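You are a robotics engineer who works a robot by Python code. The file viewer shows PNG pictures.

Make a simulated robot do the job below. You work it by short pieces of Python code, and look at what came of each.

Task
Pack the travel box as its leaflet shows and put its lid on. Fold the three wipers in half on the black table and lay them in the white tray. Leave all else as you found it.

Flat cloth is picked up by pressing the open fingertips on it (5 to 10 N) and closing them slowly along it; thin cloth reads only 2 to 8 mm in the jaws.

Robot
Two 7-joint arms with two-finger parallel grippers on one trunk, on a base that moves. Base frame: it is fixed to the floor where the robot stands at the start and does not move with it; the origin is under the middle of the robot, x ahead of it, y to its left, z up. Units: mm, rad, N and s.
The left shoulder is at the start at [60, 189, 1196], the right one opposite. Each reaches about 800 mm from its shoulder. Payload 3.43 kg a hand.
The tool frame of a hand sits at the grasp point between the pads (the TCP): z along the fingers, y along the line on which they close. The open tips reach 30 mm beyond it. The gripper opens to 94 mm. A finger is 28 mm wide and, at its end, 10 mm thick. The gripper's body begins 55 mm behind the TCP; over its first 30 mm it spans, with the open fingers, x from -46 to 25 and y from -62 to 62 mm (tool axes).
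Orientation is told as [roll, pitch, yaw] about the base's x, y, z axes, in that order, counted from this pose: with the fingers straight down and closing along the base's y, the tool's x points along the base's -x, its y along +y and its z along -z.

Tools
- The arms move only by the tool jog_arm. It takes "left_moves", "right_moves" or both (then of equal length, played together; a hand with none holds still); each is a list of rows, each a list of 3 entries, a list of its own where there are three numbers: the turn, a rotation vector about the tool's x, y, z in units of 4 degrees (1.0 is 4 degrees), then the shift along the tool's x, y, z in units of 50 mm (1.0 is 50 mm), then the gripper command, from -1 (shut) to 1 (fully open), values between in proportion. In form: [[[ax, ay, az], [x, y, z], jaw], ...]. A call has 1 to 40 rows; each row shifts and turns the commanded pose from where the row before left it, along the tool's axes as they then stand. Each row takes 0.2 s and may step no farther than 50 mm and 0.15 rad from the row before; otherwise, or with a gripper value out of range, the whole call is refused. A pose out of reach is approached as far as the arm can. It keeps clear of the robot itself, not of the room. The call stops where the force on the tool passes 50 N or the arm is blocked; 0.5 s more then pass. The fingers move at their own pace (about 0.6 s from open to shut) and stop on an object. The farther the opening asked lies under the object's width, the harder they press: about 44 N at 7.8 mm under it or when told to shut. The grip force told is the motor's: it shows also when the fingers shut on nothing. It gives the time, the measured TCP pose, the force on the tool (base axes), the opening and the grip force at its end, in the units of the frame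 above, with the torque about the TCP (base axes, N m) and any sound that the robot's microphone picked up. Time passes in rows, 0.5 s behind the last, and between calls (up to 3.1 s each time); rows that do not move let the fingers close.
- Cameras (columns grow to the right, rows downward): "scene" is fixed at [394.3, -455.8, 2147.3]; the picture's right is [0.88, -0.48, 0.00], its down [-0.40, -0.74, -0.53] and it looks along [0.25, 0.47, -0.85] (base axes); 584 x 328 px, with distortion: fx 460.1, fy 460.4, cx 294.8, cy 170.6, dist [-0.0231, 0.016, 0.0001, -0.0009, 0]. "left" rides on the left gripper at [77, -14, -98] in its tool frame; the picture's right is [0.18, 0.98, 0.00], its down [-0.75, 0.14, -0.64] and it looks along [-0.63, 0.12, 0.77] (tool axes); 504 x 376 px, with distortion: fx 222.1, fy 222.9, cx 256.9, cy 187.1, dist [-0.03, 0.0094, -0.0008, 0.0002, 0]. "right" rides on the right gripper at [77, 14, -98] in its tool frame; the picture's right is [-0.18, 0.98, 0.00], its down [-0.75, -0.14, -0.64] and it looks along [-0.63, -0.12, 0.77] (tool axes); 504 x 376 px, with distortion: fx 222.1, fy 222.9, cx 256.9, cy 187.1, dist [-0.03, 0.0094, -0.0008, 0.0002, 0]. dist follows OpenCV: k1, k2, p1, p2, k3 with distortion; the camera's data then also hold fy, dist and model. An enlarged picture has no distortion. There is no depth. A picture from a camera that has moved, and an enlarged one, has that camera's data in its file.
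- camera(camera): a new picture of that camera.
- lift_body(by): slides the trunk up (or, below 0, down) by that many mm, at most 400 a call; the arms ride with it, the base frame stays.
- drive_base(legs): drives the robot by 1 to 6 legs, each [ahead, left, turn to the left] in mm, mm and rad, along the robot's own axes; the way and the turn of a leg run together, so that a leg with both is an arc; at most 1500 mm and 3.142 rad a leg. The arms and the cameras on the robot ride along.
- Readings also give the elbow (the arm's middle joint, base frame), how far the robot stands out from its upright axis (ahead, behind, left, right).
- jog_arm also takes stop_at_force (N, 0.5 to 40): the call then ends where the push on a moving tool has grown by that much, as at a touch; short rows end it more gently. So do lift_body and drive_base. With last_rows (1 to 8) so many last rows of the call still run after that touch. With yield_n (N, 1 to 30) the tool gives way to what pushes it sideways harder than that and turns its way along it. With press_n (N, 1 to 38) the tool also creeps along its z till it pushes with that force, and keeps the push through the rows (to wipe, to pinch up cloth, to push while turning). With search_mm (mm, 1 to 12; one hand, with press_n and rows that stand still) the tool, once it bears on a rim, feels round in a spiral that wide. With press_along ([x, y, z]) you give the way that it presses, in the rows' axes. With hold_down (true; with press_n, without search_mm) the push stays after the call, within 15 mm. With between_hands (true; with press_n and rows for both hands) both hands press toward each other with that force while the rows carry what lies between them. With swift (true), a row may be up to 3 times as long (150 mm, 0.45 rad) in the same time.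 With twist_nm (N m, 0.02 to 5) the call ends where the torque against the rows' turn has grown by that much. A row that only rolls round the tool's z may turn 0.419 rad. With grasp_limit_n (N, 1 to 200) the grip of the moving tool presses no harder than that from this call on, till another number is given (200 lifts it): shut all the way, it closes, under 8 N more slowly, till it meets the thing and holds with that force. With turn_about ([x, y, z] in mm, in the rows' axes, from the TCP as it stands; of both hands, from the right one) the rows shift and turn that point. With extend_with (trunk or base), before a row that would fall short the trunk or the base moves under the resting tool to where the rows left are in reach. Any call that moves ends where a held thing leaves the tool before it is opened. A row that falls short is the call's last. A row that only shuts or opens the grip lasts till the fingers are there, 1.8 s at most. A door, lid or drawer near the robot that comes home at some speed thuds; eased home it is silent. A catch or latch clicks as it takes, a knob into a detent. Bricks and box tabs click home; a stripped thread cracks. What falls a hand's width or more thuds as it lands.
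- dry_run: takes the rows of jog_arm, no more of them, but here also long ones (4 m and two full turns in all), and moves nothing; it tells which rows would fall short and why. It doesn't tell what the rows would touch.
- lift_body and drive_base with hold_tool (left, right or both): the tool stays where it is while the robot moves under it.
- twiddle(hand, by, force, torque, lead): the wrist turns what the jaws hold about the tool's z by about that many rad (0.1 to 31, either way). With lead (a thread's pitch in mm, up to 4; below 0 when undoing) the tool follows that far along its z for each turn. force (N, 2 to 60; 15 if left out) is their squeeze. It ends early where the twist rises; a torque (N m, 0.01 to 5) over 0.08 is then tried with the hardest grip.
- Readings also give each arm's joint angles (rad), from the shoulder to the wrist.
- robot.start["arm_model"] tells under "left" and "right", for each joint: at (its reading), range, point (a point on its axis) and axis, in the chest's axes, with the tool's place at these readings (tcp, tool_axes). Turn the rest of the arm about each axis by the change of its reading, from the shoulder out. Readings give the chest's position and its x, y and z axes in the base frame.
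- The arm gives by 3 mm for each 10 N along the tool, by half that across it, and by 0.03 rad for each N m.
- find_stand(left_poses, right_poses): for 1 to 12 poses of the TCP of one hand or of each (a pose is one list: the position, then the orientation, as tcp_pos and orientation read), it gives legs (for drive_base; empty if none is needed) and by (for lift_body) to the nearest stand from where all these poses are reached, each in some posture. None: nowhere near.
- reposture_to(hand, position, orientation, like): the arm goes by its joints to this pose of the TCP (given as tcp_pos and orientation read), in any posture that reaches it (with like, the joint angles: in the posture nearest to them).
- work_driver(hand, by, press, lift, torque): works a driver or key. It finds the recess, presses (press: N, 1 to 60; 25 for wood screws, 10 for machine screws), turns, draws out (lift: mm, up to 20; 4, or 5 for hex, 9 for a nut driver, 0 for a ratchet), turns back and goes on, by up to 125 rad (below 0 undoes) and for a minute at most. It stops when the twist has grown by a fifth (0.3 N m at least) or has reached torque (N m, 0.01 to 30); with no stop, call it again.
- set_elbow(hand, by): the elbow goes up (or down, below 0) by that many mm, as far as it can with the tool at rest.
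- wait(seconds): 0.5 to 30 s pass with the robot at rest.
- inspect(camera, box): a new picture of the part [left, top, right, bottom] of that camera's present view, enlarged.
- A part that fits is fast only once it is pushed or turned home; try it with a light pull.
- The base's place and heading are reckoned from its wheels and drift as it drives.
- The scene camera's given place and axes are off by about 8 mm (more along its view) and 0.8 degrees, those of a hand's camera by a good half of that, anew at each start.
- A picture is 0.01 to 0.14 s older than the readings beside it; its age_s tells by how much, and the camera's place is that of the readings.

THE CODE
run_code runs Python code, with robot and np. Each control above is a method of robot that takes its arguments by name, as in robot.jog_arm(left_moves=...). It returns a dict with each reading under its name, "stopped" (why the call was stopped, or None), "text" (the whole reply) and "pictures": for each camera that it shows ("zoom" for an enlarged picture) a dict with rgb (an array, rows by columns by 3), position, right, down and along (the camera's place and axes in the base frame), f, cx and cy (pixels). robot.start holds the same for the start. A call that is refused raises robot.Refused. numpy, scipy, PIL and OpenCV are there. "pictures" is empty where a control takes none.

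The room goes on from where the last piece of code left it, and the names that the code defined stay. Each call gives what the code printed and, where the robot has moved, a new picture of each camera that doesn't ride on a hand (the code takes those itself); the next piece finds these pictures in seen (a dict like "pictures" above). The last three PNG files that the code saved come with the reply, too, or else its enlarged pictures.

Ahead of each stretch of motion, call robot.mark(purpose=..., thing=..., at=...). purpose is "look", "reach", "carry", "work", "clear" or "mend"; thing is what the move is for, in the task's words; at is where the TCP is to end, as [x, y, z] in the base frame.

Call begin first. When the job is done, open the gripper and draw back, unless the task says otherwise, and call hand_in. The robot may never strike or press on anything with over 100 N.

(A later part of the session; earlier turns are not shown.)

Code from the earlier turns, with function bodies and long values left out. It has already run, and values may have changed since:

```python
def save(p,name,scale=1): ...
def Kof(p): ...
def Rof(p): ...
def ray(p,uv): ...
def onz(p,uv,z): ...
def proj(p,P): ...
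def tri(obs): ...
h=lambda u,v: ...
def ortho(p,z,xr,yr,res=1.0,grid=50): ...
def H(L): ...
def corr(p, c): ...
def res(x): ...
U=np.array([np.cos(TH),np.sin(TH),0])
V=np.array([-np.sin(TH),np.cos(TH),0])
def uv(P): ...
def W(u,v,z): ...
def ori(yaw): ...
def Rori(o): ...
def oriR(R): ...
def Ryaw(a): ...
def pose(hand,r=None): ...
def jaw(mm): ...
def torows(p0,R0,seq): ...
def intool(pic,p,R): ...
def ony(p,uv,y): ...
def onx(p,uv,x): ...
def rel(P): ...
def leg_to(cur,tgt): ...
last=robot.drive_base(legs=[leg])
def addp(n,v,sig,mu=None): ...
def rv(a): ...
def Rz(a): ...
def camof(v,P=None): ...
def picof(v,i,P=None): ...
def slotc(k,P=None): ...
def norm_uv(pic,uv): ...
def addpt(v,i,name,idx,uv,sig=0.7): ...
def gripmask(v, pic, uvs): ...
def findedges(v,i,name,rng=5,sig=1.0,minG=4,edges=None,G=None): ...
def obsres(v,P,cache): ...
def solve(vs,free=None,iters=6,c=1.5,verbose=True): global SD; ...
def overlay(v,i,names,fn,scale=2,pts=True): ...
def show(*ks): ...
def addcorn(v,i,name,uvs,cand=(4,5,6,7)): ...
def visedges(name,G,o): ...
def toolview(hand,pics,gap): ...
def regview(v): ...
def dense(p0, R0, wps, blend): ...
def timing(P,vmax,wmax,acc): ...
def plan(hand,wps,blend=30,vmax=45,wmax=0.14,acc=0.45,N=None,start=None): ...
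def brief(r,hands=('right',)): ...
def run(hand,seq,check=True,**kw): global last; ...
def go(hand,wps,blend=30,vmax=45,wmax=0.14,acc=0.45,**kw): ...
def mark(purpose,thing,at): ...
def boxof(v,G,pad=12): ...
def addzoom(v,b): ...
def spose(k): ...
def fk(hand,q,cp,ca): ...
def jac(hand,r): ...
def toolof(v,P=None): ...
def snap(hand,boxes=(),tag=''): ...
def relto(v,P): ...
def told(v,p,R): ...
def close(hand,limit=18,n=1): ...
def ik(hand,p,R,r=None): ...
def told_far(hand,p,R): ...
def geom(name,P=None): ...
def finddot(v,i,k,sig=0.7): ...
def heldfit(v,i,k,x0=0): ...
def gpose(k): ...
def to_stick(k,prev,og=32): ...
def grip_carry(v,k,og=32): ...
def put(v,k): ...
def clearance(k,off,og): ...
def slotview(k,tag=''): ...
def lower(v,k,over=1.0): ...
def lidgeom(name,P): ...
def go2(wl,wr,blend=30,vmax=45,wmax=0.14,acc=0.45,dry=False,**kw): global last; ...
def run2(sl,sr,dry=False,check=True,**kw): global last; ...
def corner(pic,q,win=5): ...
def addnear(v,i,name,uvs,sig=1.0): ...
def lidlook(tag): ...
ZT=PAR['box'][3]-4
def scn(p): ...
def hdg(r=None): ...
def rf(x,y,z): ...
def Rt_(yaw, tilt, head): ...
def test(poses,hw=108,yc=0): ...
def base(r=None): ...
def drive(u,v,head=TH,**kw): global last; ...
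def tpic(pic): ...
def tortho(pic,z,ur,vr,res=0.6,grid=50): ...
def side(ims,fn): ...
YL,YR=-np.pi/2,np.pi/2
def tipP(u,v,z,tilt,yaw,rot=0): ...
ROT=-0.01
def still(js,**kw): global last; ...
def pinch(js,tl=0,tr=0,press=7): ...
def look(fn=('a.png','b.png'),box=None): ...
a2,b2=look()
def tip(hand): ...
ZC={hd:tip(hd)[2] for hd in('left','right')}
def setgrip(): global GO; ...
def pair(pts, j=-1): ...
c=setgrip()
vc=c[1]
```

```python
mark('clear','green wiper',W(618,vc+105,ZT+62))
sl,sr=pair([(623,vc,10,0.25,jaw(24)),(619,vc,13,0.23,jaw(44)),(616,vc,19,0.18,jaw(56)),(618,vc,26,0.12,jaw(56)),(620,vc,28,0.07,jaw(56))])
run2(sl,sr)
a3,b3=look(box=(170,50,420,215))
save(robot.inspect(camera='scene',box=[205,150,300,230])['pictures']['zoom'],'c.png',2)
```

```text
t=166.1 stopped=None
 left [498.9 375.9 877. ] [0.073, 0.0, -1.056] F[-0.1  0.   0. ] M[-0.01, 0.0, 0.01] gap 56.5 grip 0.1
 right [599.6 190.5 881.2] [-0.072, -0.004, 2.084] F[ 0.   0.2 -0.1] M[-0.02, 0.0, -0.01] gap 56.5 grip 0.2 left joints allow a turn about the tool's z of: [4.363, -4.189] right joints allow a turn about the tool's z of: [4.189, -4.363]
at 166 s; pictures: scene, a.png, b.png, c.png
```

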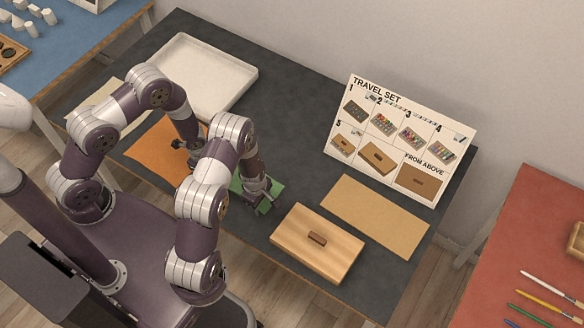

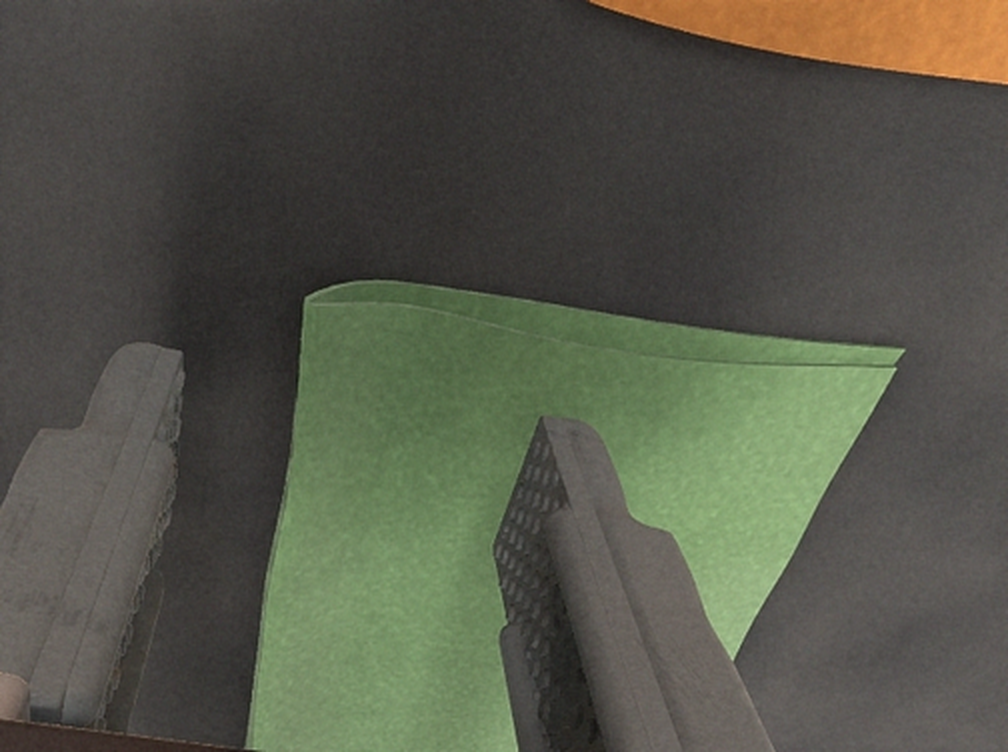

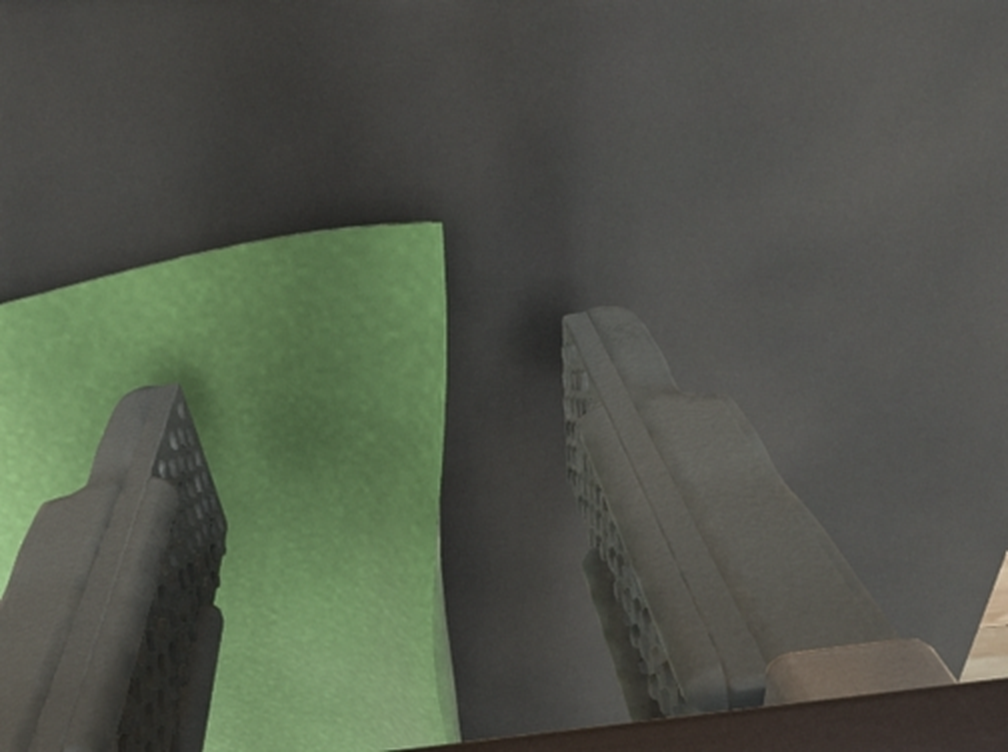

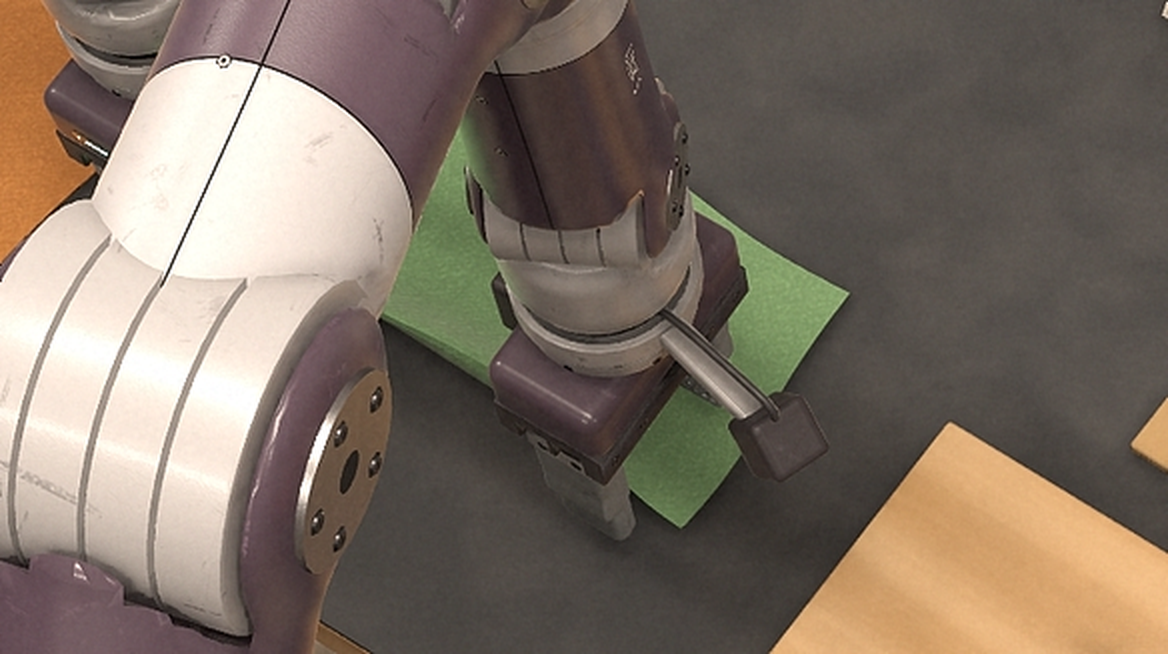

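```python
zs=robot.inspect(camera='scene',box=[205,150,300,230])['pictures']['zoom']
X,e=tri([(scn(zs),h(683,528)),(picof(b3,1),h(442,222))]);print(uv(X),e)
X,e=tri([(scn(zs),h(852,293)),(picof(b3,0),h(0,0))]) if 0 else (None,None)
for z in (2,6,10):
    print(z,'L crease',uv(onz(picof(a3,1),H([(304,298),(293,450),(263,600)]),ZT+z))[:,:2].round(1).tolist(),'R crease',uv(onz(picof(b3,1),H([(442,222),(446,380),(440,520)]),ZT+z))[:,:2].round(1).tolist())
print('L corners',uv(onz(picof(a3,1),H([(906,349),(897,368)]),ZT+2)),'R corner',uv(onz(scn(zs),h(852,293),ZT+3)))
print('tips',uv(tip('left')),uv(tip('right')),uv(toolof(a3)[0]-a3['p_read']),uv(toolof(b3)[0]-b3['p_read']))
side([tortho(picof(a3,0),ZT+3,(550,780),(-60,140),0.4),tortho(picof(b3,0),ZT+3,(550,780),(-190,10),0.4)],'a.png')
```

```text
[ 606.8 -155.6  825.7] [np.float64(0.5759729183387093), np.float64(0.57597291833878)]
2 L crease [[614.0, 94.4], [616.5, 63.3], [615.3, 23.0]] R crease [[606.9, -154.2], [609.4, -126.2], [614.1, -94.9]]
6 L crease [[613.7, 96.0], [616.1, 65.7], [614.9, 26.4]] R crease [[606.8, -155.5], [609.2, -128.3], [613.8, -97.8]]
10 L crease [[613.3, 97.5], [615.6, 68.1], [614.5, 29.9]] R crease [[606.7, -156.8], [609.0, -130.3], [613.5, -100.7]]
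L corners [[730.7 102.4 823.2]
 [731.3  98.5 823.2]] R corner [ 732.8 -152.6  824.2]
tips [621.9  78.2 847.1] [ 617.1 -132.6  851.3] [1.8 0.  1.2] [ 2.4  0.  -1.8]
at 166 s; pictures: a.png
```

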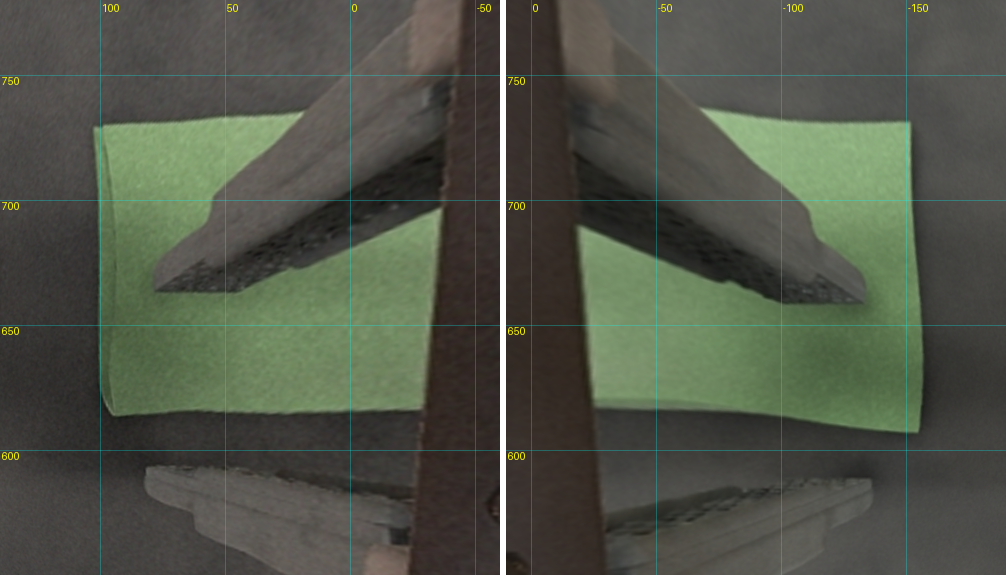

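```python
def regrip_down(cl,cr,vl,vr,tilt=0.035,og=56):
    # cl, cr: crease at each hand in told coordinates
    pl,Rl=tipP(cl-7+og/2,vl,ZC['left']+4,tilt,YL,ROT);pr,Rr=tipP(cr-7+og/2,vr,ZC['right']+4,tilt,YR,ROT)
    go2([(pl,Rl,jaw(og))],[(pr,Rr,jaw(og))],vmax=15,acc=0.6)
    M0={hd:np.array(last[hd+'_moment']) for hd in('left','right')}
    still([jaw(og)]*5,press_n=7)
    off={}
    for hd in('left','right'):
        F=np.array(last[hd+'_contact_force']);off[hd]=-((np.array(last[hd+'_moment'])-M0[hd])@V+0.03*(F@U))/max(F[2],1)*1000;print(hd,'force centre ahead by',round(off[hd],1),'tip height',round(tip(hd)[2]-ZC[hd],1))
    return off
mark('reach','green wiper',W(634,78,ZT+32))
off=regrip_down(615-1.8,609-2.4,77.5,-132.3)
a3,b3=look(box=(170,50,420,215))
```

```text
t=167.5 stopped=None
 left [511.5 382.4 852.5] [0.033, -0.002, -1.063] F[-0.1  0.2 -0.1] M[-0.03, -0.01, 0.0] gap 56.5 grip 0.1
 right [610.2 197.5 857.4] [-0.033, 0.004, 2.082] F[ 0.1  0.1 -0.1] M[0.0, 0.01, 0.0] gap 56.5 grip 0.0 left joints allow a turn about the tool's z of: [1.92, -4.363] right joints allow a turn about the tool's z of: [4.189, -1.92]
t=168.8 stopped=None
 left [511.2 382.1 848.8] [0.033, 0.0, -1.061] F[-0.2  1.2  8.2] M[0.04, 0.12, 0.0] gap 56.5 grip 0.1
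 right [609.9 197.6 853.6] [-0.035, 0.002, 2.08] F[-1.4  0.4  8.2] M[0.01, 0.02, -0.04] gap 56.5 grip 0.1 left joints allow a turn about the tool's z of: [1.92, -4.189] right joints allow a turn about the tool's z of: [4.189, -1.92]
[-0.19, 0.84, 4.51] [-0.48, 0.2, 3.56]
left force centre ahead by -11.1 tip height 0.0
right force centre ahead by 3.3 tip height -0.1
at 169 s; pictures: scene, a.png, b.png
```

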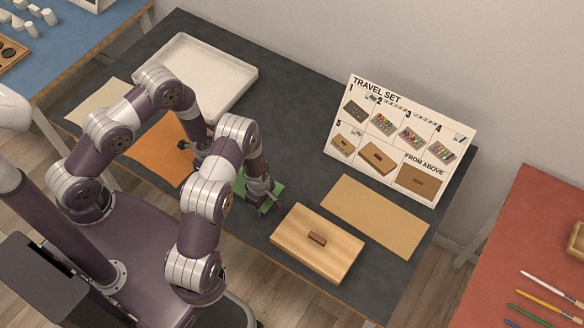

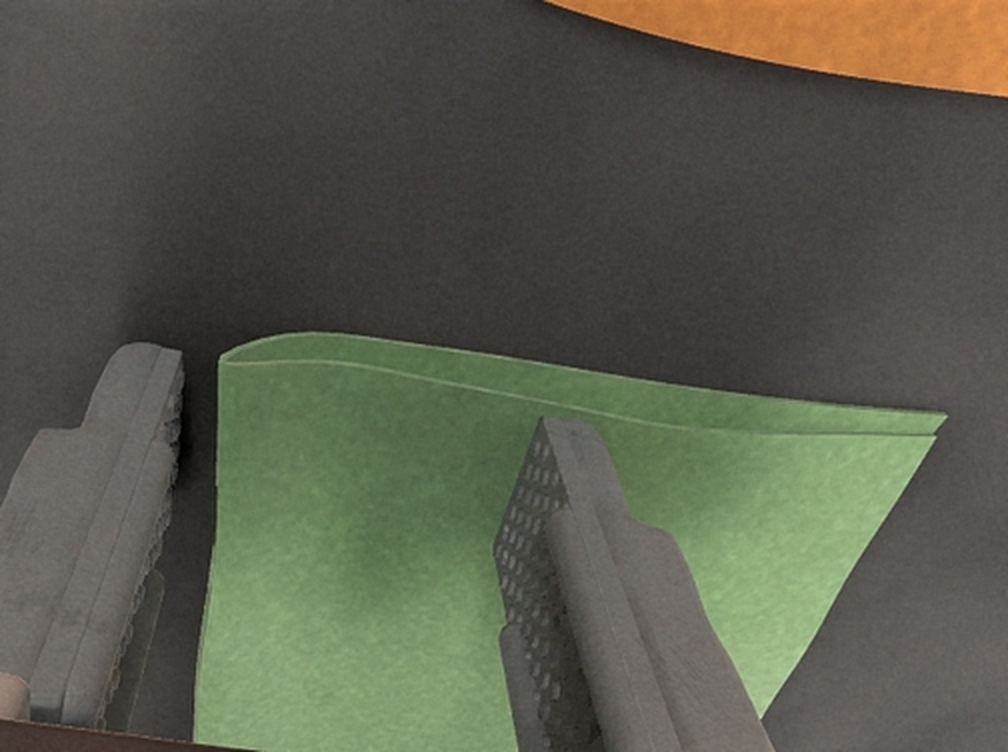

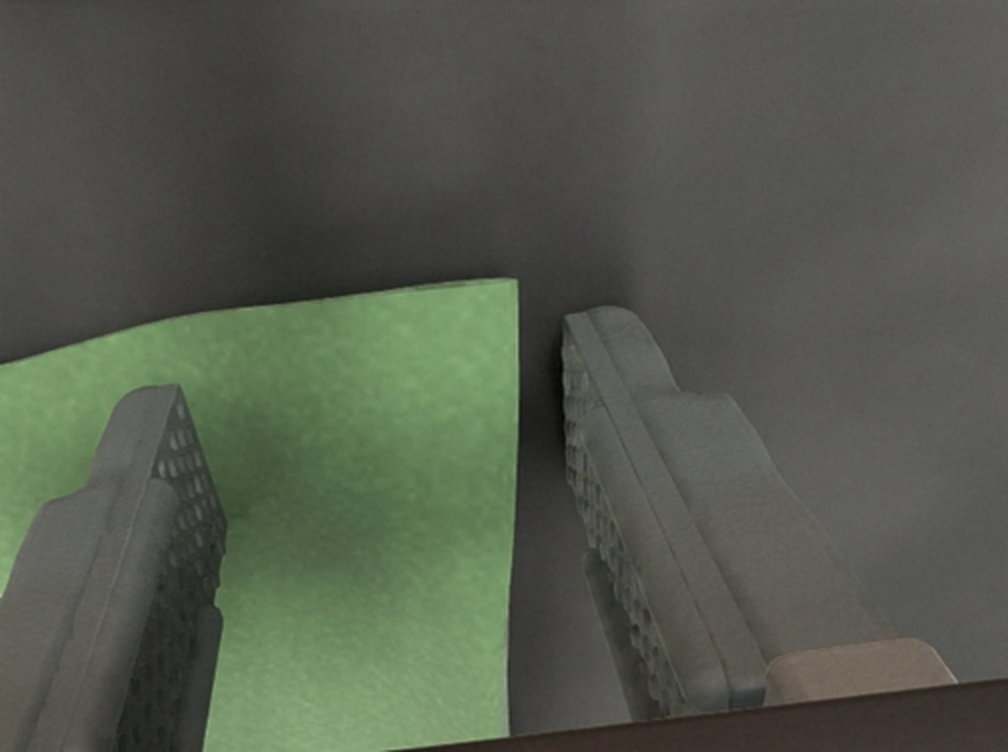

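```python
def scoop(og=56,press=7):
    pl,Rl=pose('left');pr,Rr=pose('right');n=11;tot=(og-4)/2
    d=[min(1,(i+1)/n)*tot for i in range(n+4)]
    g=[og]+[og-(og-4)*(i+1)/n for i in range(n)];js=[jaw(x) if x>11 else -1 for x in g]+[-1]*3
    run2([(pl+U*x,Rl,j) for x,j in zip(d,js)],[(pr+U*x,Rr,j) for x,j in zip(d,js)],check=False,press_n=press)
mark('work','green wiper',pose('left')[0]+U*26)
scoop()
a3,b3=look(box=(190,70,400,200))
save(robot.inspect(camera='scene',box=[205,150,300,230])['pictures']['zoom'],'c.png',2)
```

```text
t=172.0 stopped=None
 left [533.1 393.8 849.4] [0.035, -0.004, -1.061] F[-3.  -4.   8.2] M[-0.01, 0.0, 0.01] gap 8.4 grip 23.6
 right [631.7 209.8 854.3] [-0.038, 0.003, 2.077] F[-2.1 -0.1  5.2] M[-0.09, 0.12, -0.08] gap 6.3 grip 19.9 left joints allow a turn about the tool's z of: [1.745, -4.363] right joints allow a turn about the tool's z of: [4.189, -1.745]
at 176 s; pictures: scene, a.png, b.png, c.png
```

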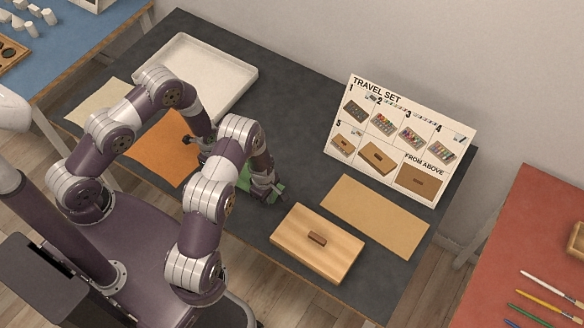

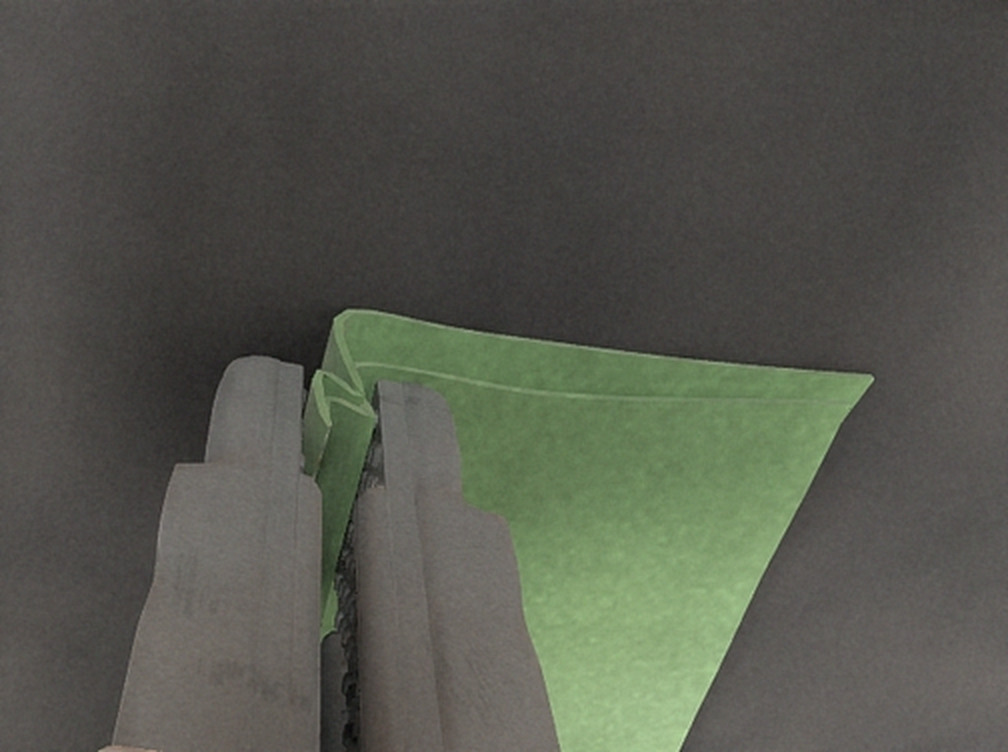

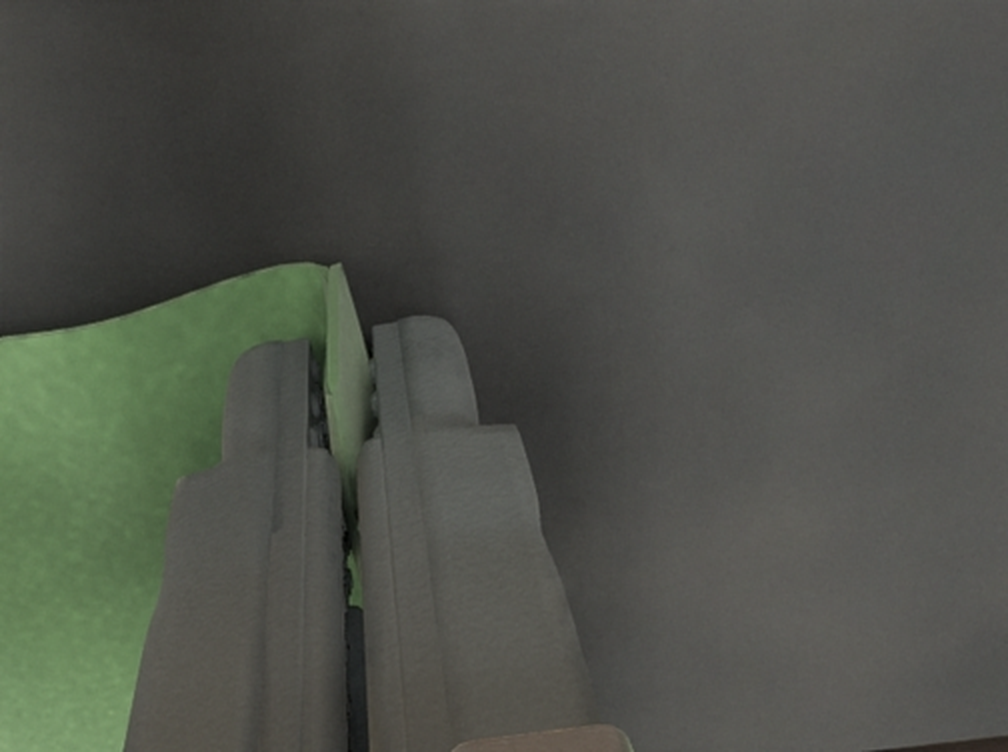

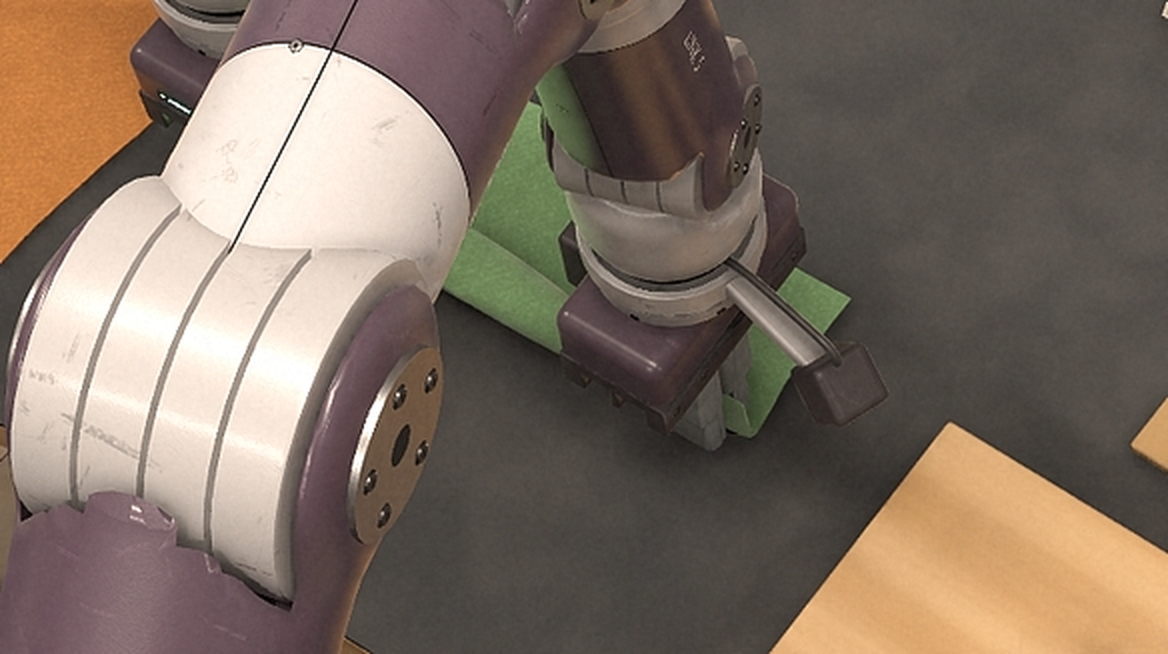

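```python
c=setgrip();print(c,GO);vc=c[1]
mark('carry','green wiper',W(1000,445+105,ZT+40))
go2(*pair([(c[0]+10,vc,90,0.05),(c[0]+70,vc,175,0.25)]),blend=50,vmax=32,acc=0.4)
a3,b3=look()
def pl_(w): return [list(map(float,np.r_[p,oriR(R)])) for p,R,j in w]
wl,wr=pair([(1080,445,95,0.6),(995,445,12,0.3)])
print(robot.find_stand(left_poses=pl_(wl),right_poses=pl_(wr))['text'])
save(robot.inspect(camera='scene',box=[0,150,260,328])['pictures']['zoom'],'c.png',2)
```

```text
[656.5 -27.7 821.9] {'left': array([  2.9, 104.3]), 'right': array([  -2.9, -104.3])}
t=179.3 stopped=None
 left [ 589.7  425.8 1020.1] [0.248, 0.002, -1.059] F[-0.2  0.  -0.2] M[-0.01, -0.01, 0.01] gap 7.1 grip 17.5
 right [ 688.3  242.5 1025.3] [-0.246, -0.002, 2.086] F[6.7 9.3 1.5] M[-0.66, 0.53, -0.29] gap 6.3 grip 18.7 left joints allow a turn about the tool's z of: [1.745, -4.189] right joints allow a turn about the tool's z of: [4.189, -1.745]
legs: [[225.0, 375.0, 0.0]]
by: 0.0
at 182 s; pictures: scene, a.png, b.png, c.png
```

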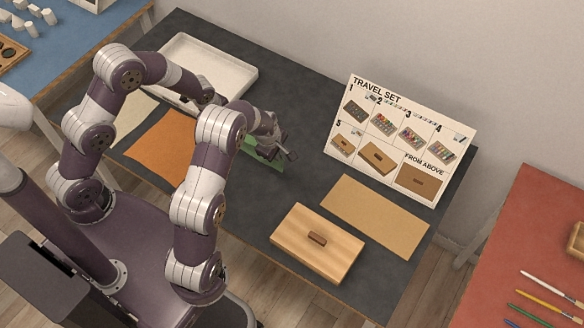

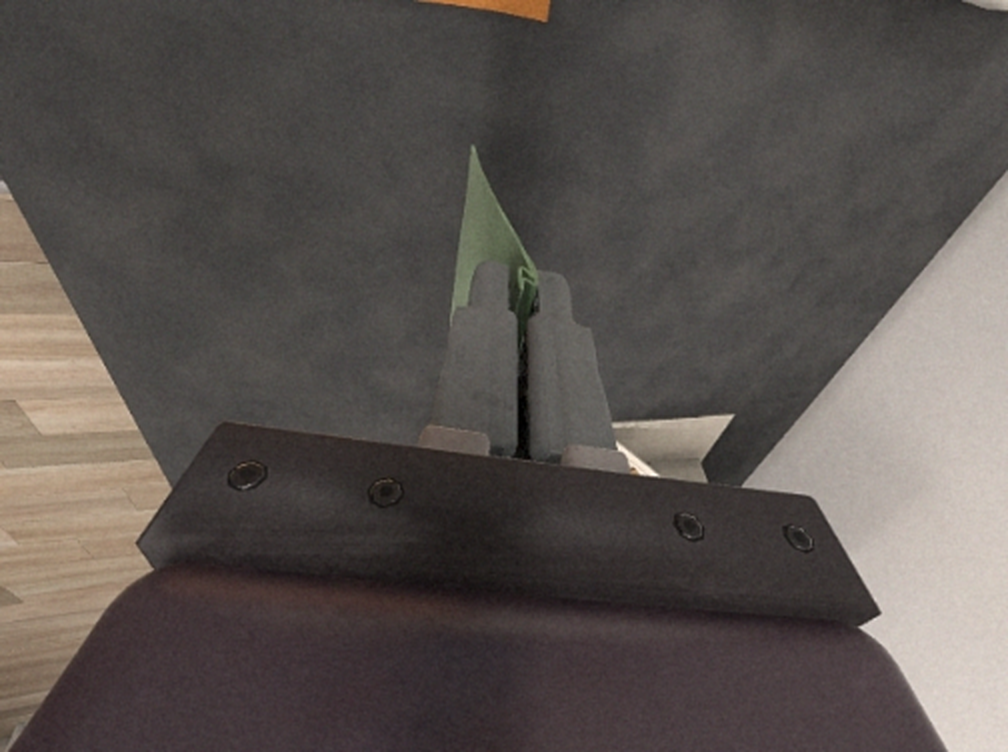

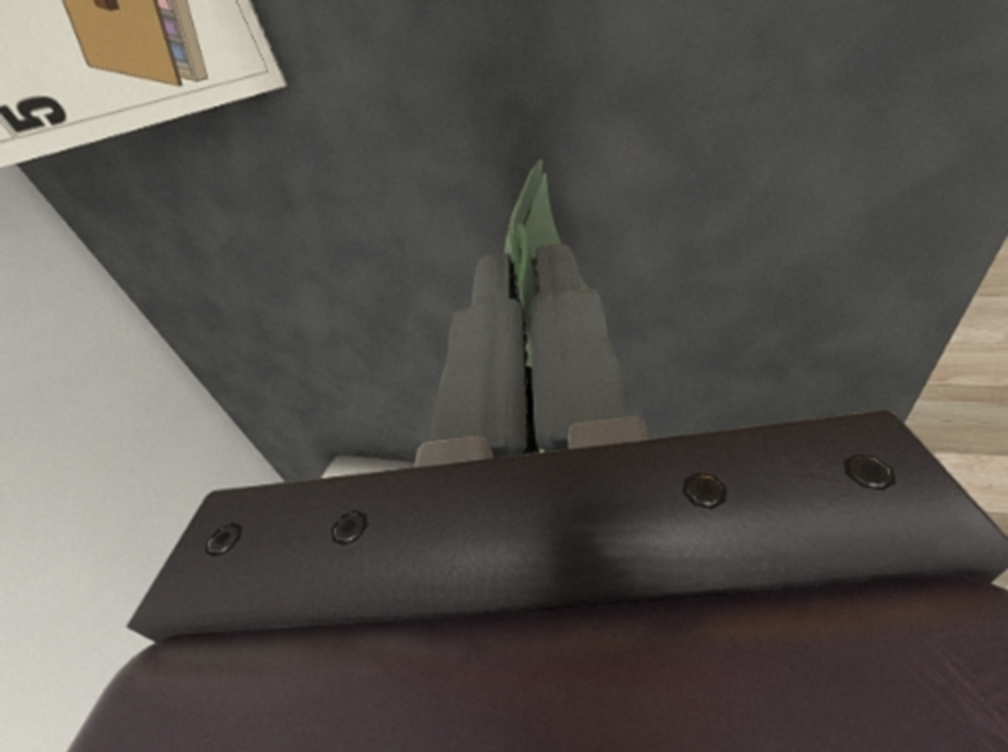

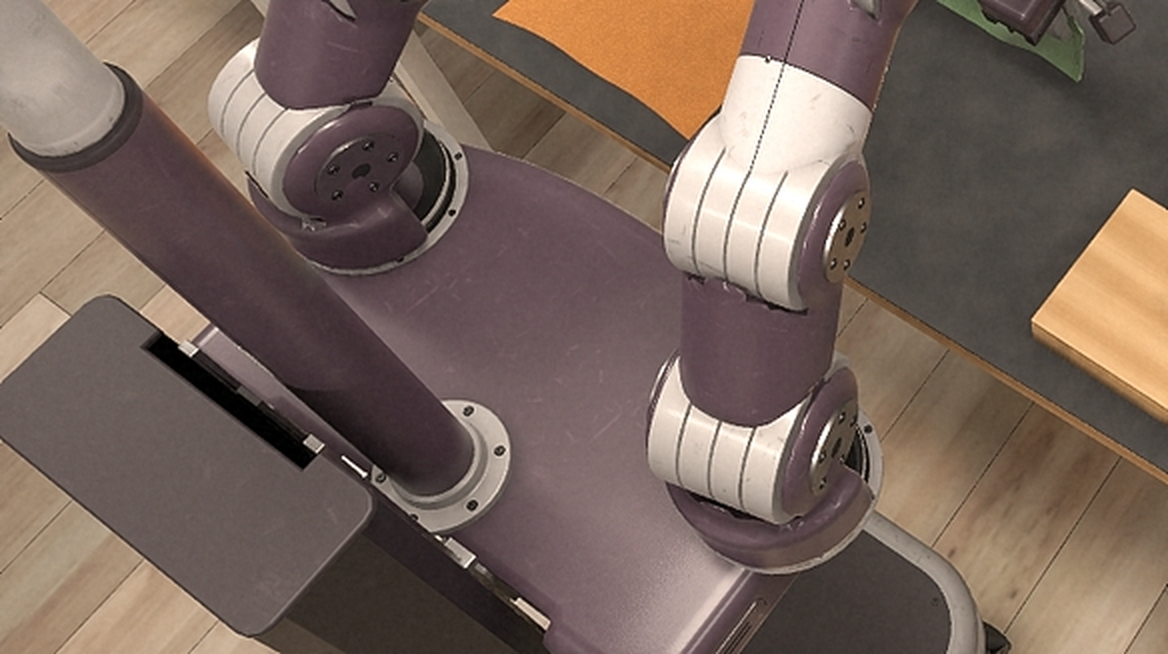

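```python
mark('carry','green wiper',W(900,465,1020))
drive(405,360)
a4,b4=look()
side([tortho(picof(a4,0),ZT+45,(740,1140),(330,680),0.65),tortho(picof(b4,0),ZT+45,(740,1140),(120,470),0.65)],'c.png')
```

```text
t=185.2 stopped=None
 left [ 559.8  846.6 1019.4] [0.246, -0.002, -1.061] F[ 0.   0.2 -0.2] M[-0.05, 0.01, 0.0] gap 7.1 grip 18.0
 right [ 657.6  662.4 1024.9] [-0.244, 0.002, 2.08] F[ 0.1  0.5 -0.2] M[-0.03, 0.05, -0.04] gap 5.9 grip 43.7
base [ 409.6  356.5 1195.8] -0.009173078401274681
at 187 s; pictures: scene, a.png, b.png, c.png
```

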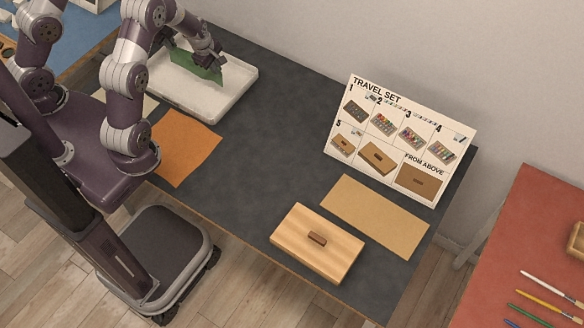

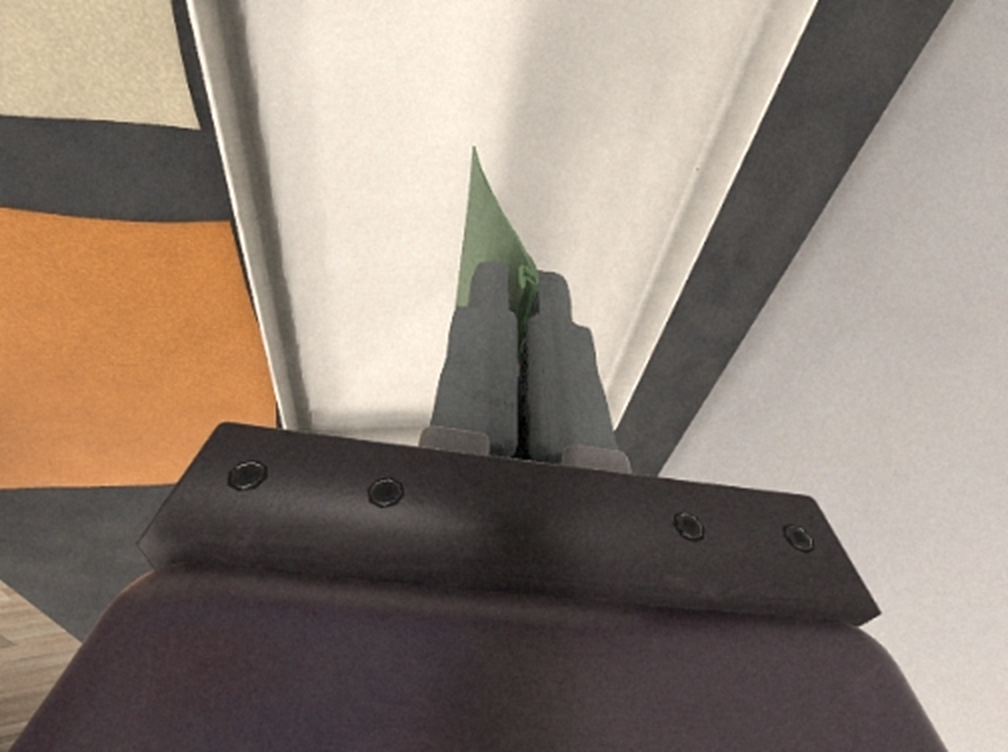

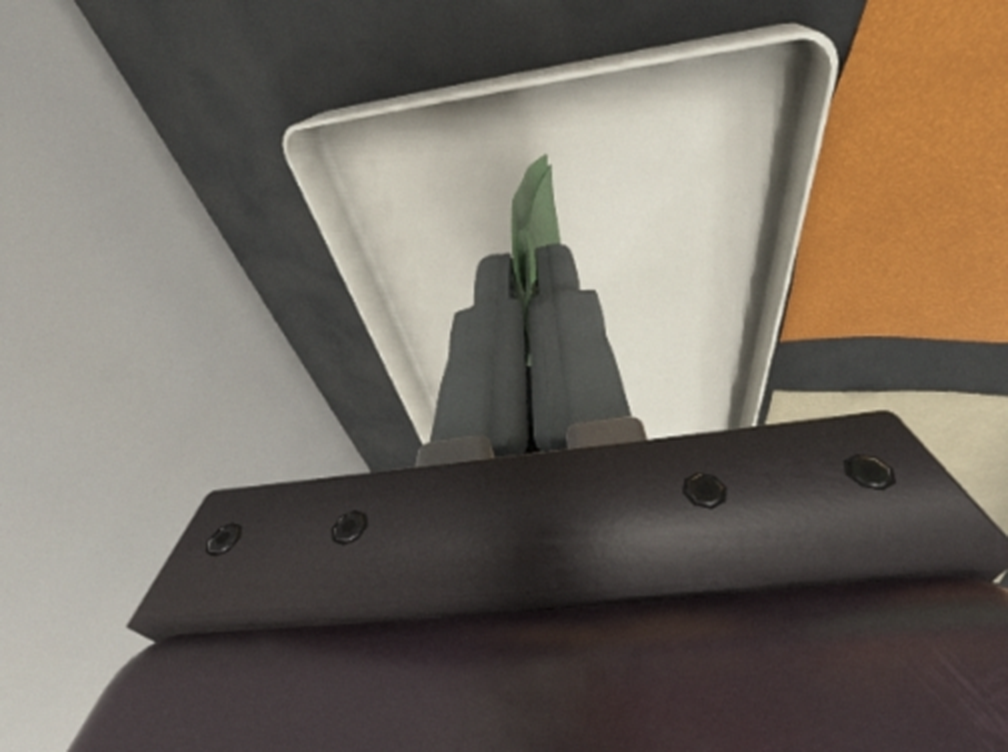

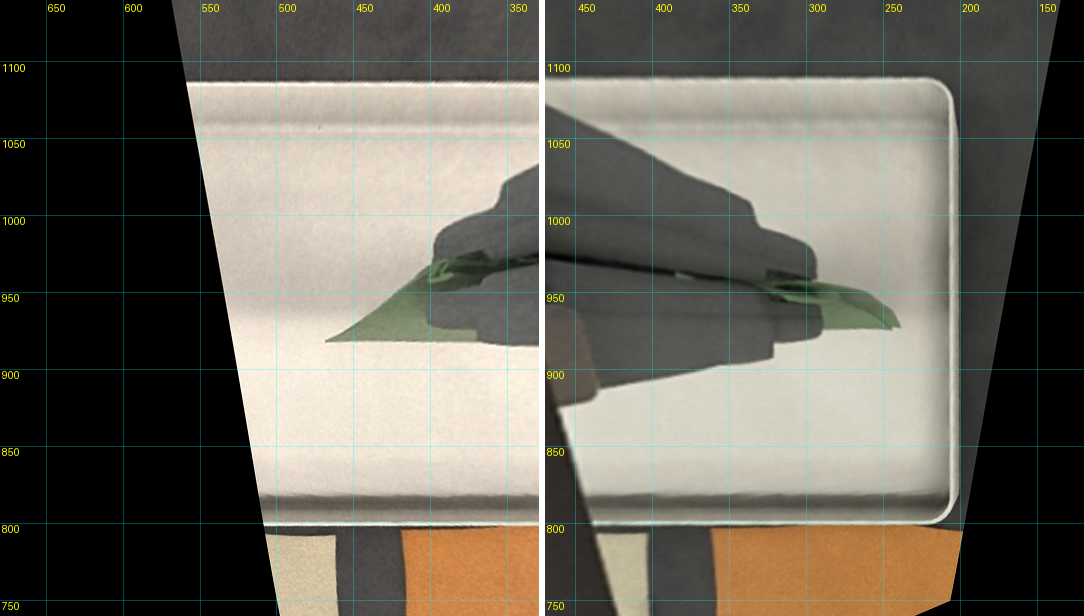

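```python
def lay_tray(ue,vt,h0=0,tl=0.3,t0=0.45):
    # ue: where the open edge is to lie
    ut=ue-72;c=(uv(tip('left'))+uv(tip('right')))/2
    mark('carry',CUR+' wiper',W(ut,vt+105,ZT+42))
    go2(*pair([(ue-12,vt,135+h0,t0),(ue+5,vt,95+h0,t0),(ue-22,vt,66+h0,(t0+tl)/2),(ut,vt,13,tl)]),blend=[40,18,18],vmax=24,acc=0.4)
    return ut
def release(ut,vt,tl=0.3):
    mark('clear',CUR+' wiper',W(ut-30,vt+105,ZT+100))
    run2(*pair([(ut-5,vt,13,tl,jaw(18)),(ut-13,vt,15,tl*0.9,jaw(34)),(ut-22,vt,17,tl*0.8,jaw(50)),(ut-28,vt,19,tl*0.7,jaw(66)),(ut-29,vt,28,tl*0.6,jaw(66)),(ut-30,vt,48,tl*0.55,jaw(66)),(ut-32,vt,62,tl*0.5,jaw(66))]))
CUR='green'
ut=lay_tray(1064,445)
a4,b4=look(box=(190,70,420,215))
```

```text
t=191.4 stopped=None
 left [582.3 964.4 861. ] [0.305, 0.002, -1.065] F[-0.1 -0.4  0.2] M[0.01, -0.04, 0.01] gap 7.1 grip 17.5
 right [680.9 781.9 865.9] [-0.304, -0.003, 2.079] F[-0.8  0.9 -0.7] M[0.01, 0.04, 0.04] gap 5.9 grip 45.6 left joints allow a turn about the tool's z of: [1.396, -4.712] right joints allow a turn about the tool's z of: [4.014, -2.094]
at 194 s; pictures: scene, a.png, b.png
```

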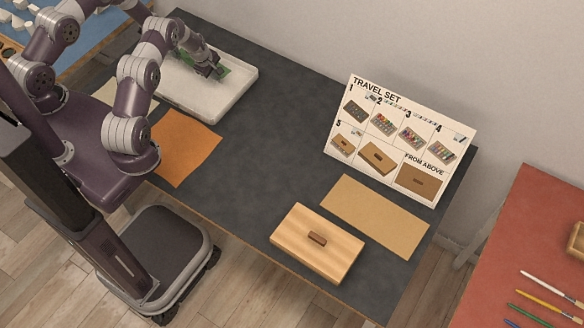

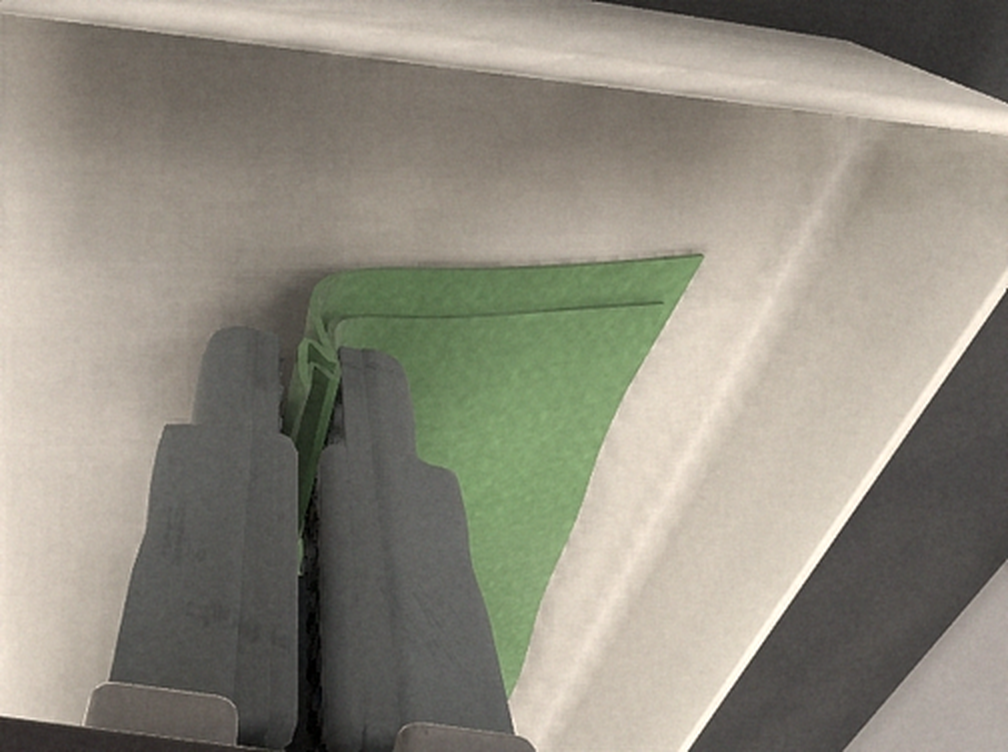

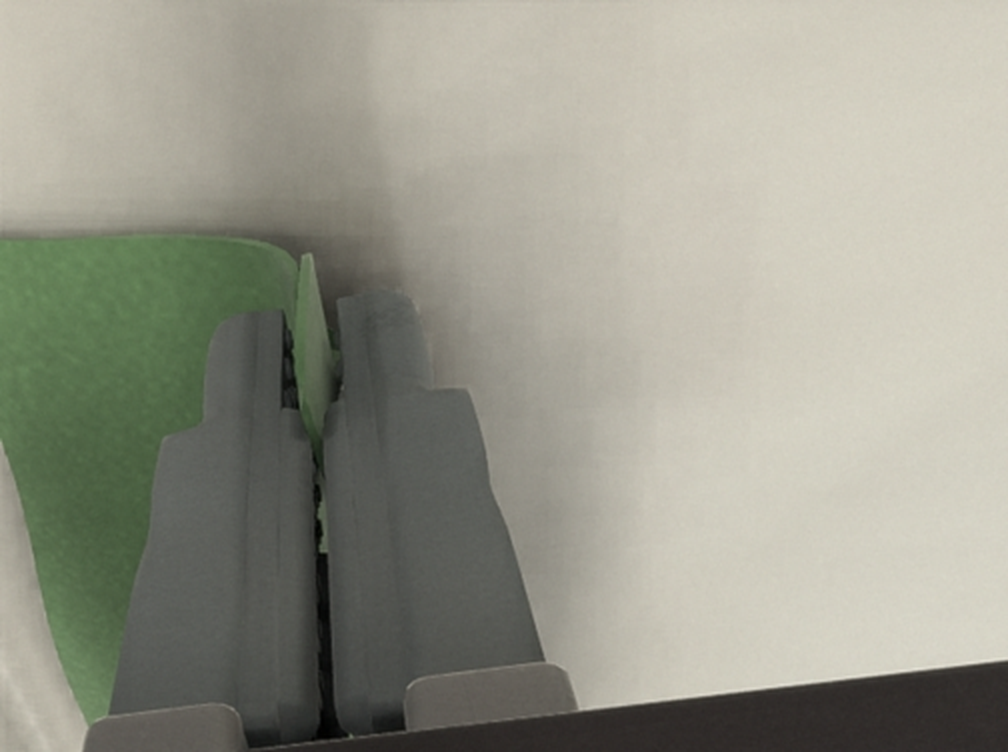

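```python
def release(ut,vt,tl=0.3,te=0.0,dry=False):
    mark('clear',CUR+' wiper',W(ut-30,vt+105,ZT+90))
    run2(*pair([(ut-1,vt,12,tl*0.7+te*0.3,-1),(ut-2,vt,11,tl*0.3+te*0.7,-1),(ut-3,vt,10,te,-1),(ut-8,vt,10,te,jaw(16)),(ut-17,vt,10,te,jaw(32)),(ut-26,vt,10,te,jaw(50)),(ut-32,vt,11,te,jaw(66)),(ut-33,vt,20,te,jaw(66)),(ut-35,vt,40,te+0.03,jaw(66)),(ut-38,vt,56,te+0.06,jaw(66))]),dry=dry)
release(ut,445,dry=True);release(ut,445,te=0.06,dry=True)
```

```text
10 rows: every row is in reach
10 rows: every row is in reach
at 195 s; pictures: scene
```

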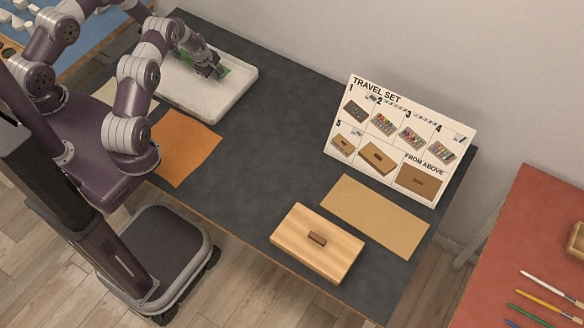

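```python
release(ut,445)
a4,b4=look()
save(robot.inspect(camera='scene',box=[125,25,265,130])['pictures']['zoom'],'c.png',2)
```

```text
t=199.0 stopped=None
 left [555.3 953.1 905.5] [0.059, 0.0, -1.054] F[-0.1  0.  -0.2] M[-0.02, -0.01, 0.01] gap 66.1 grip 0.0
 right [655.2 766.6 910.2] [-0.056, 0.004, 2.082] F[0.1 0.  0.1] M[0.02, 0.02, 0.0] gap 65.5 grip 0.1 left joints allow a turn about the tool's z of: [1.396, -4.538] right joints allow a turn about the tool's z of: [4.189, -1.745]
at 199 s; pictures: scene, a.png, b.png, c.png
```

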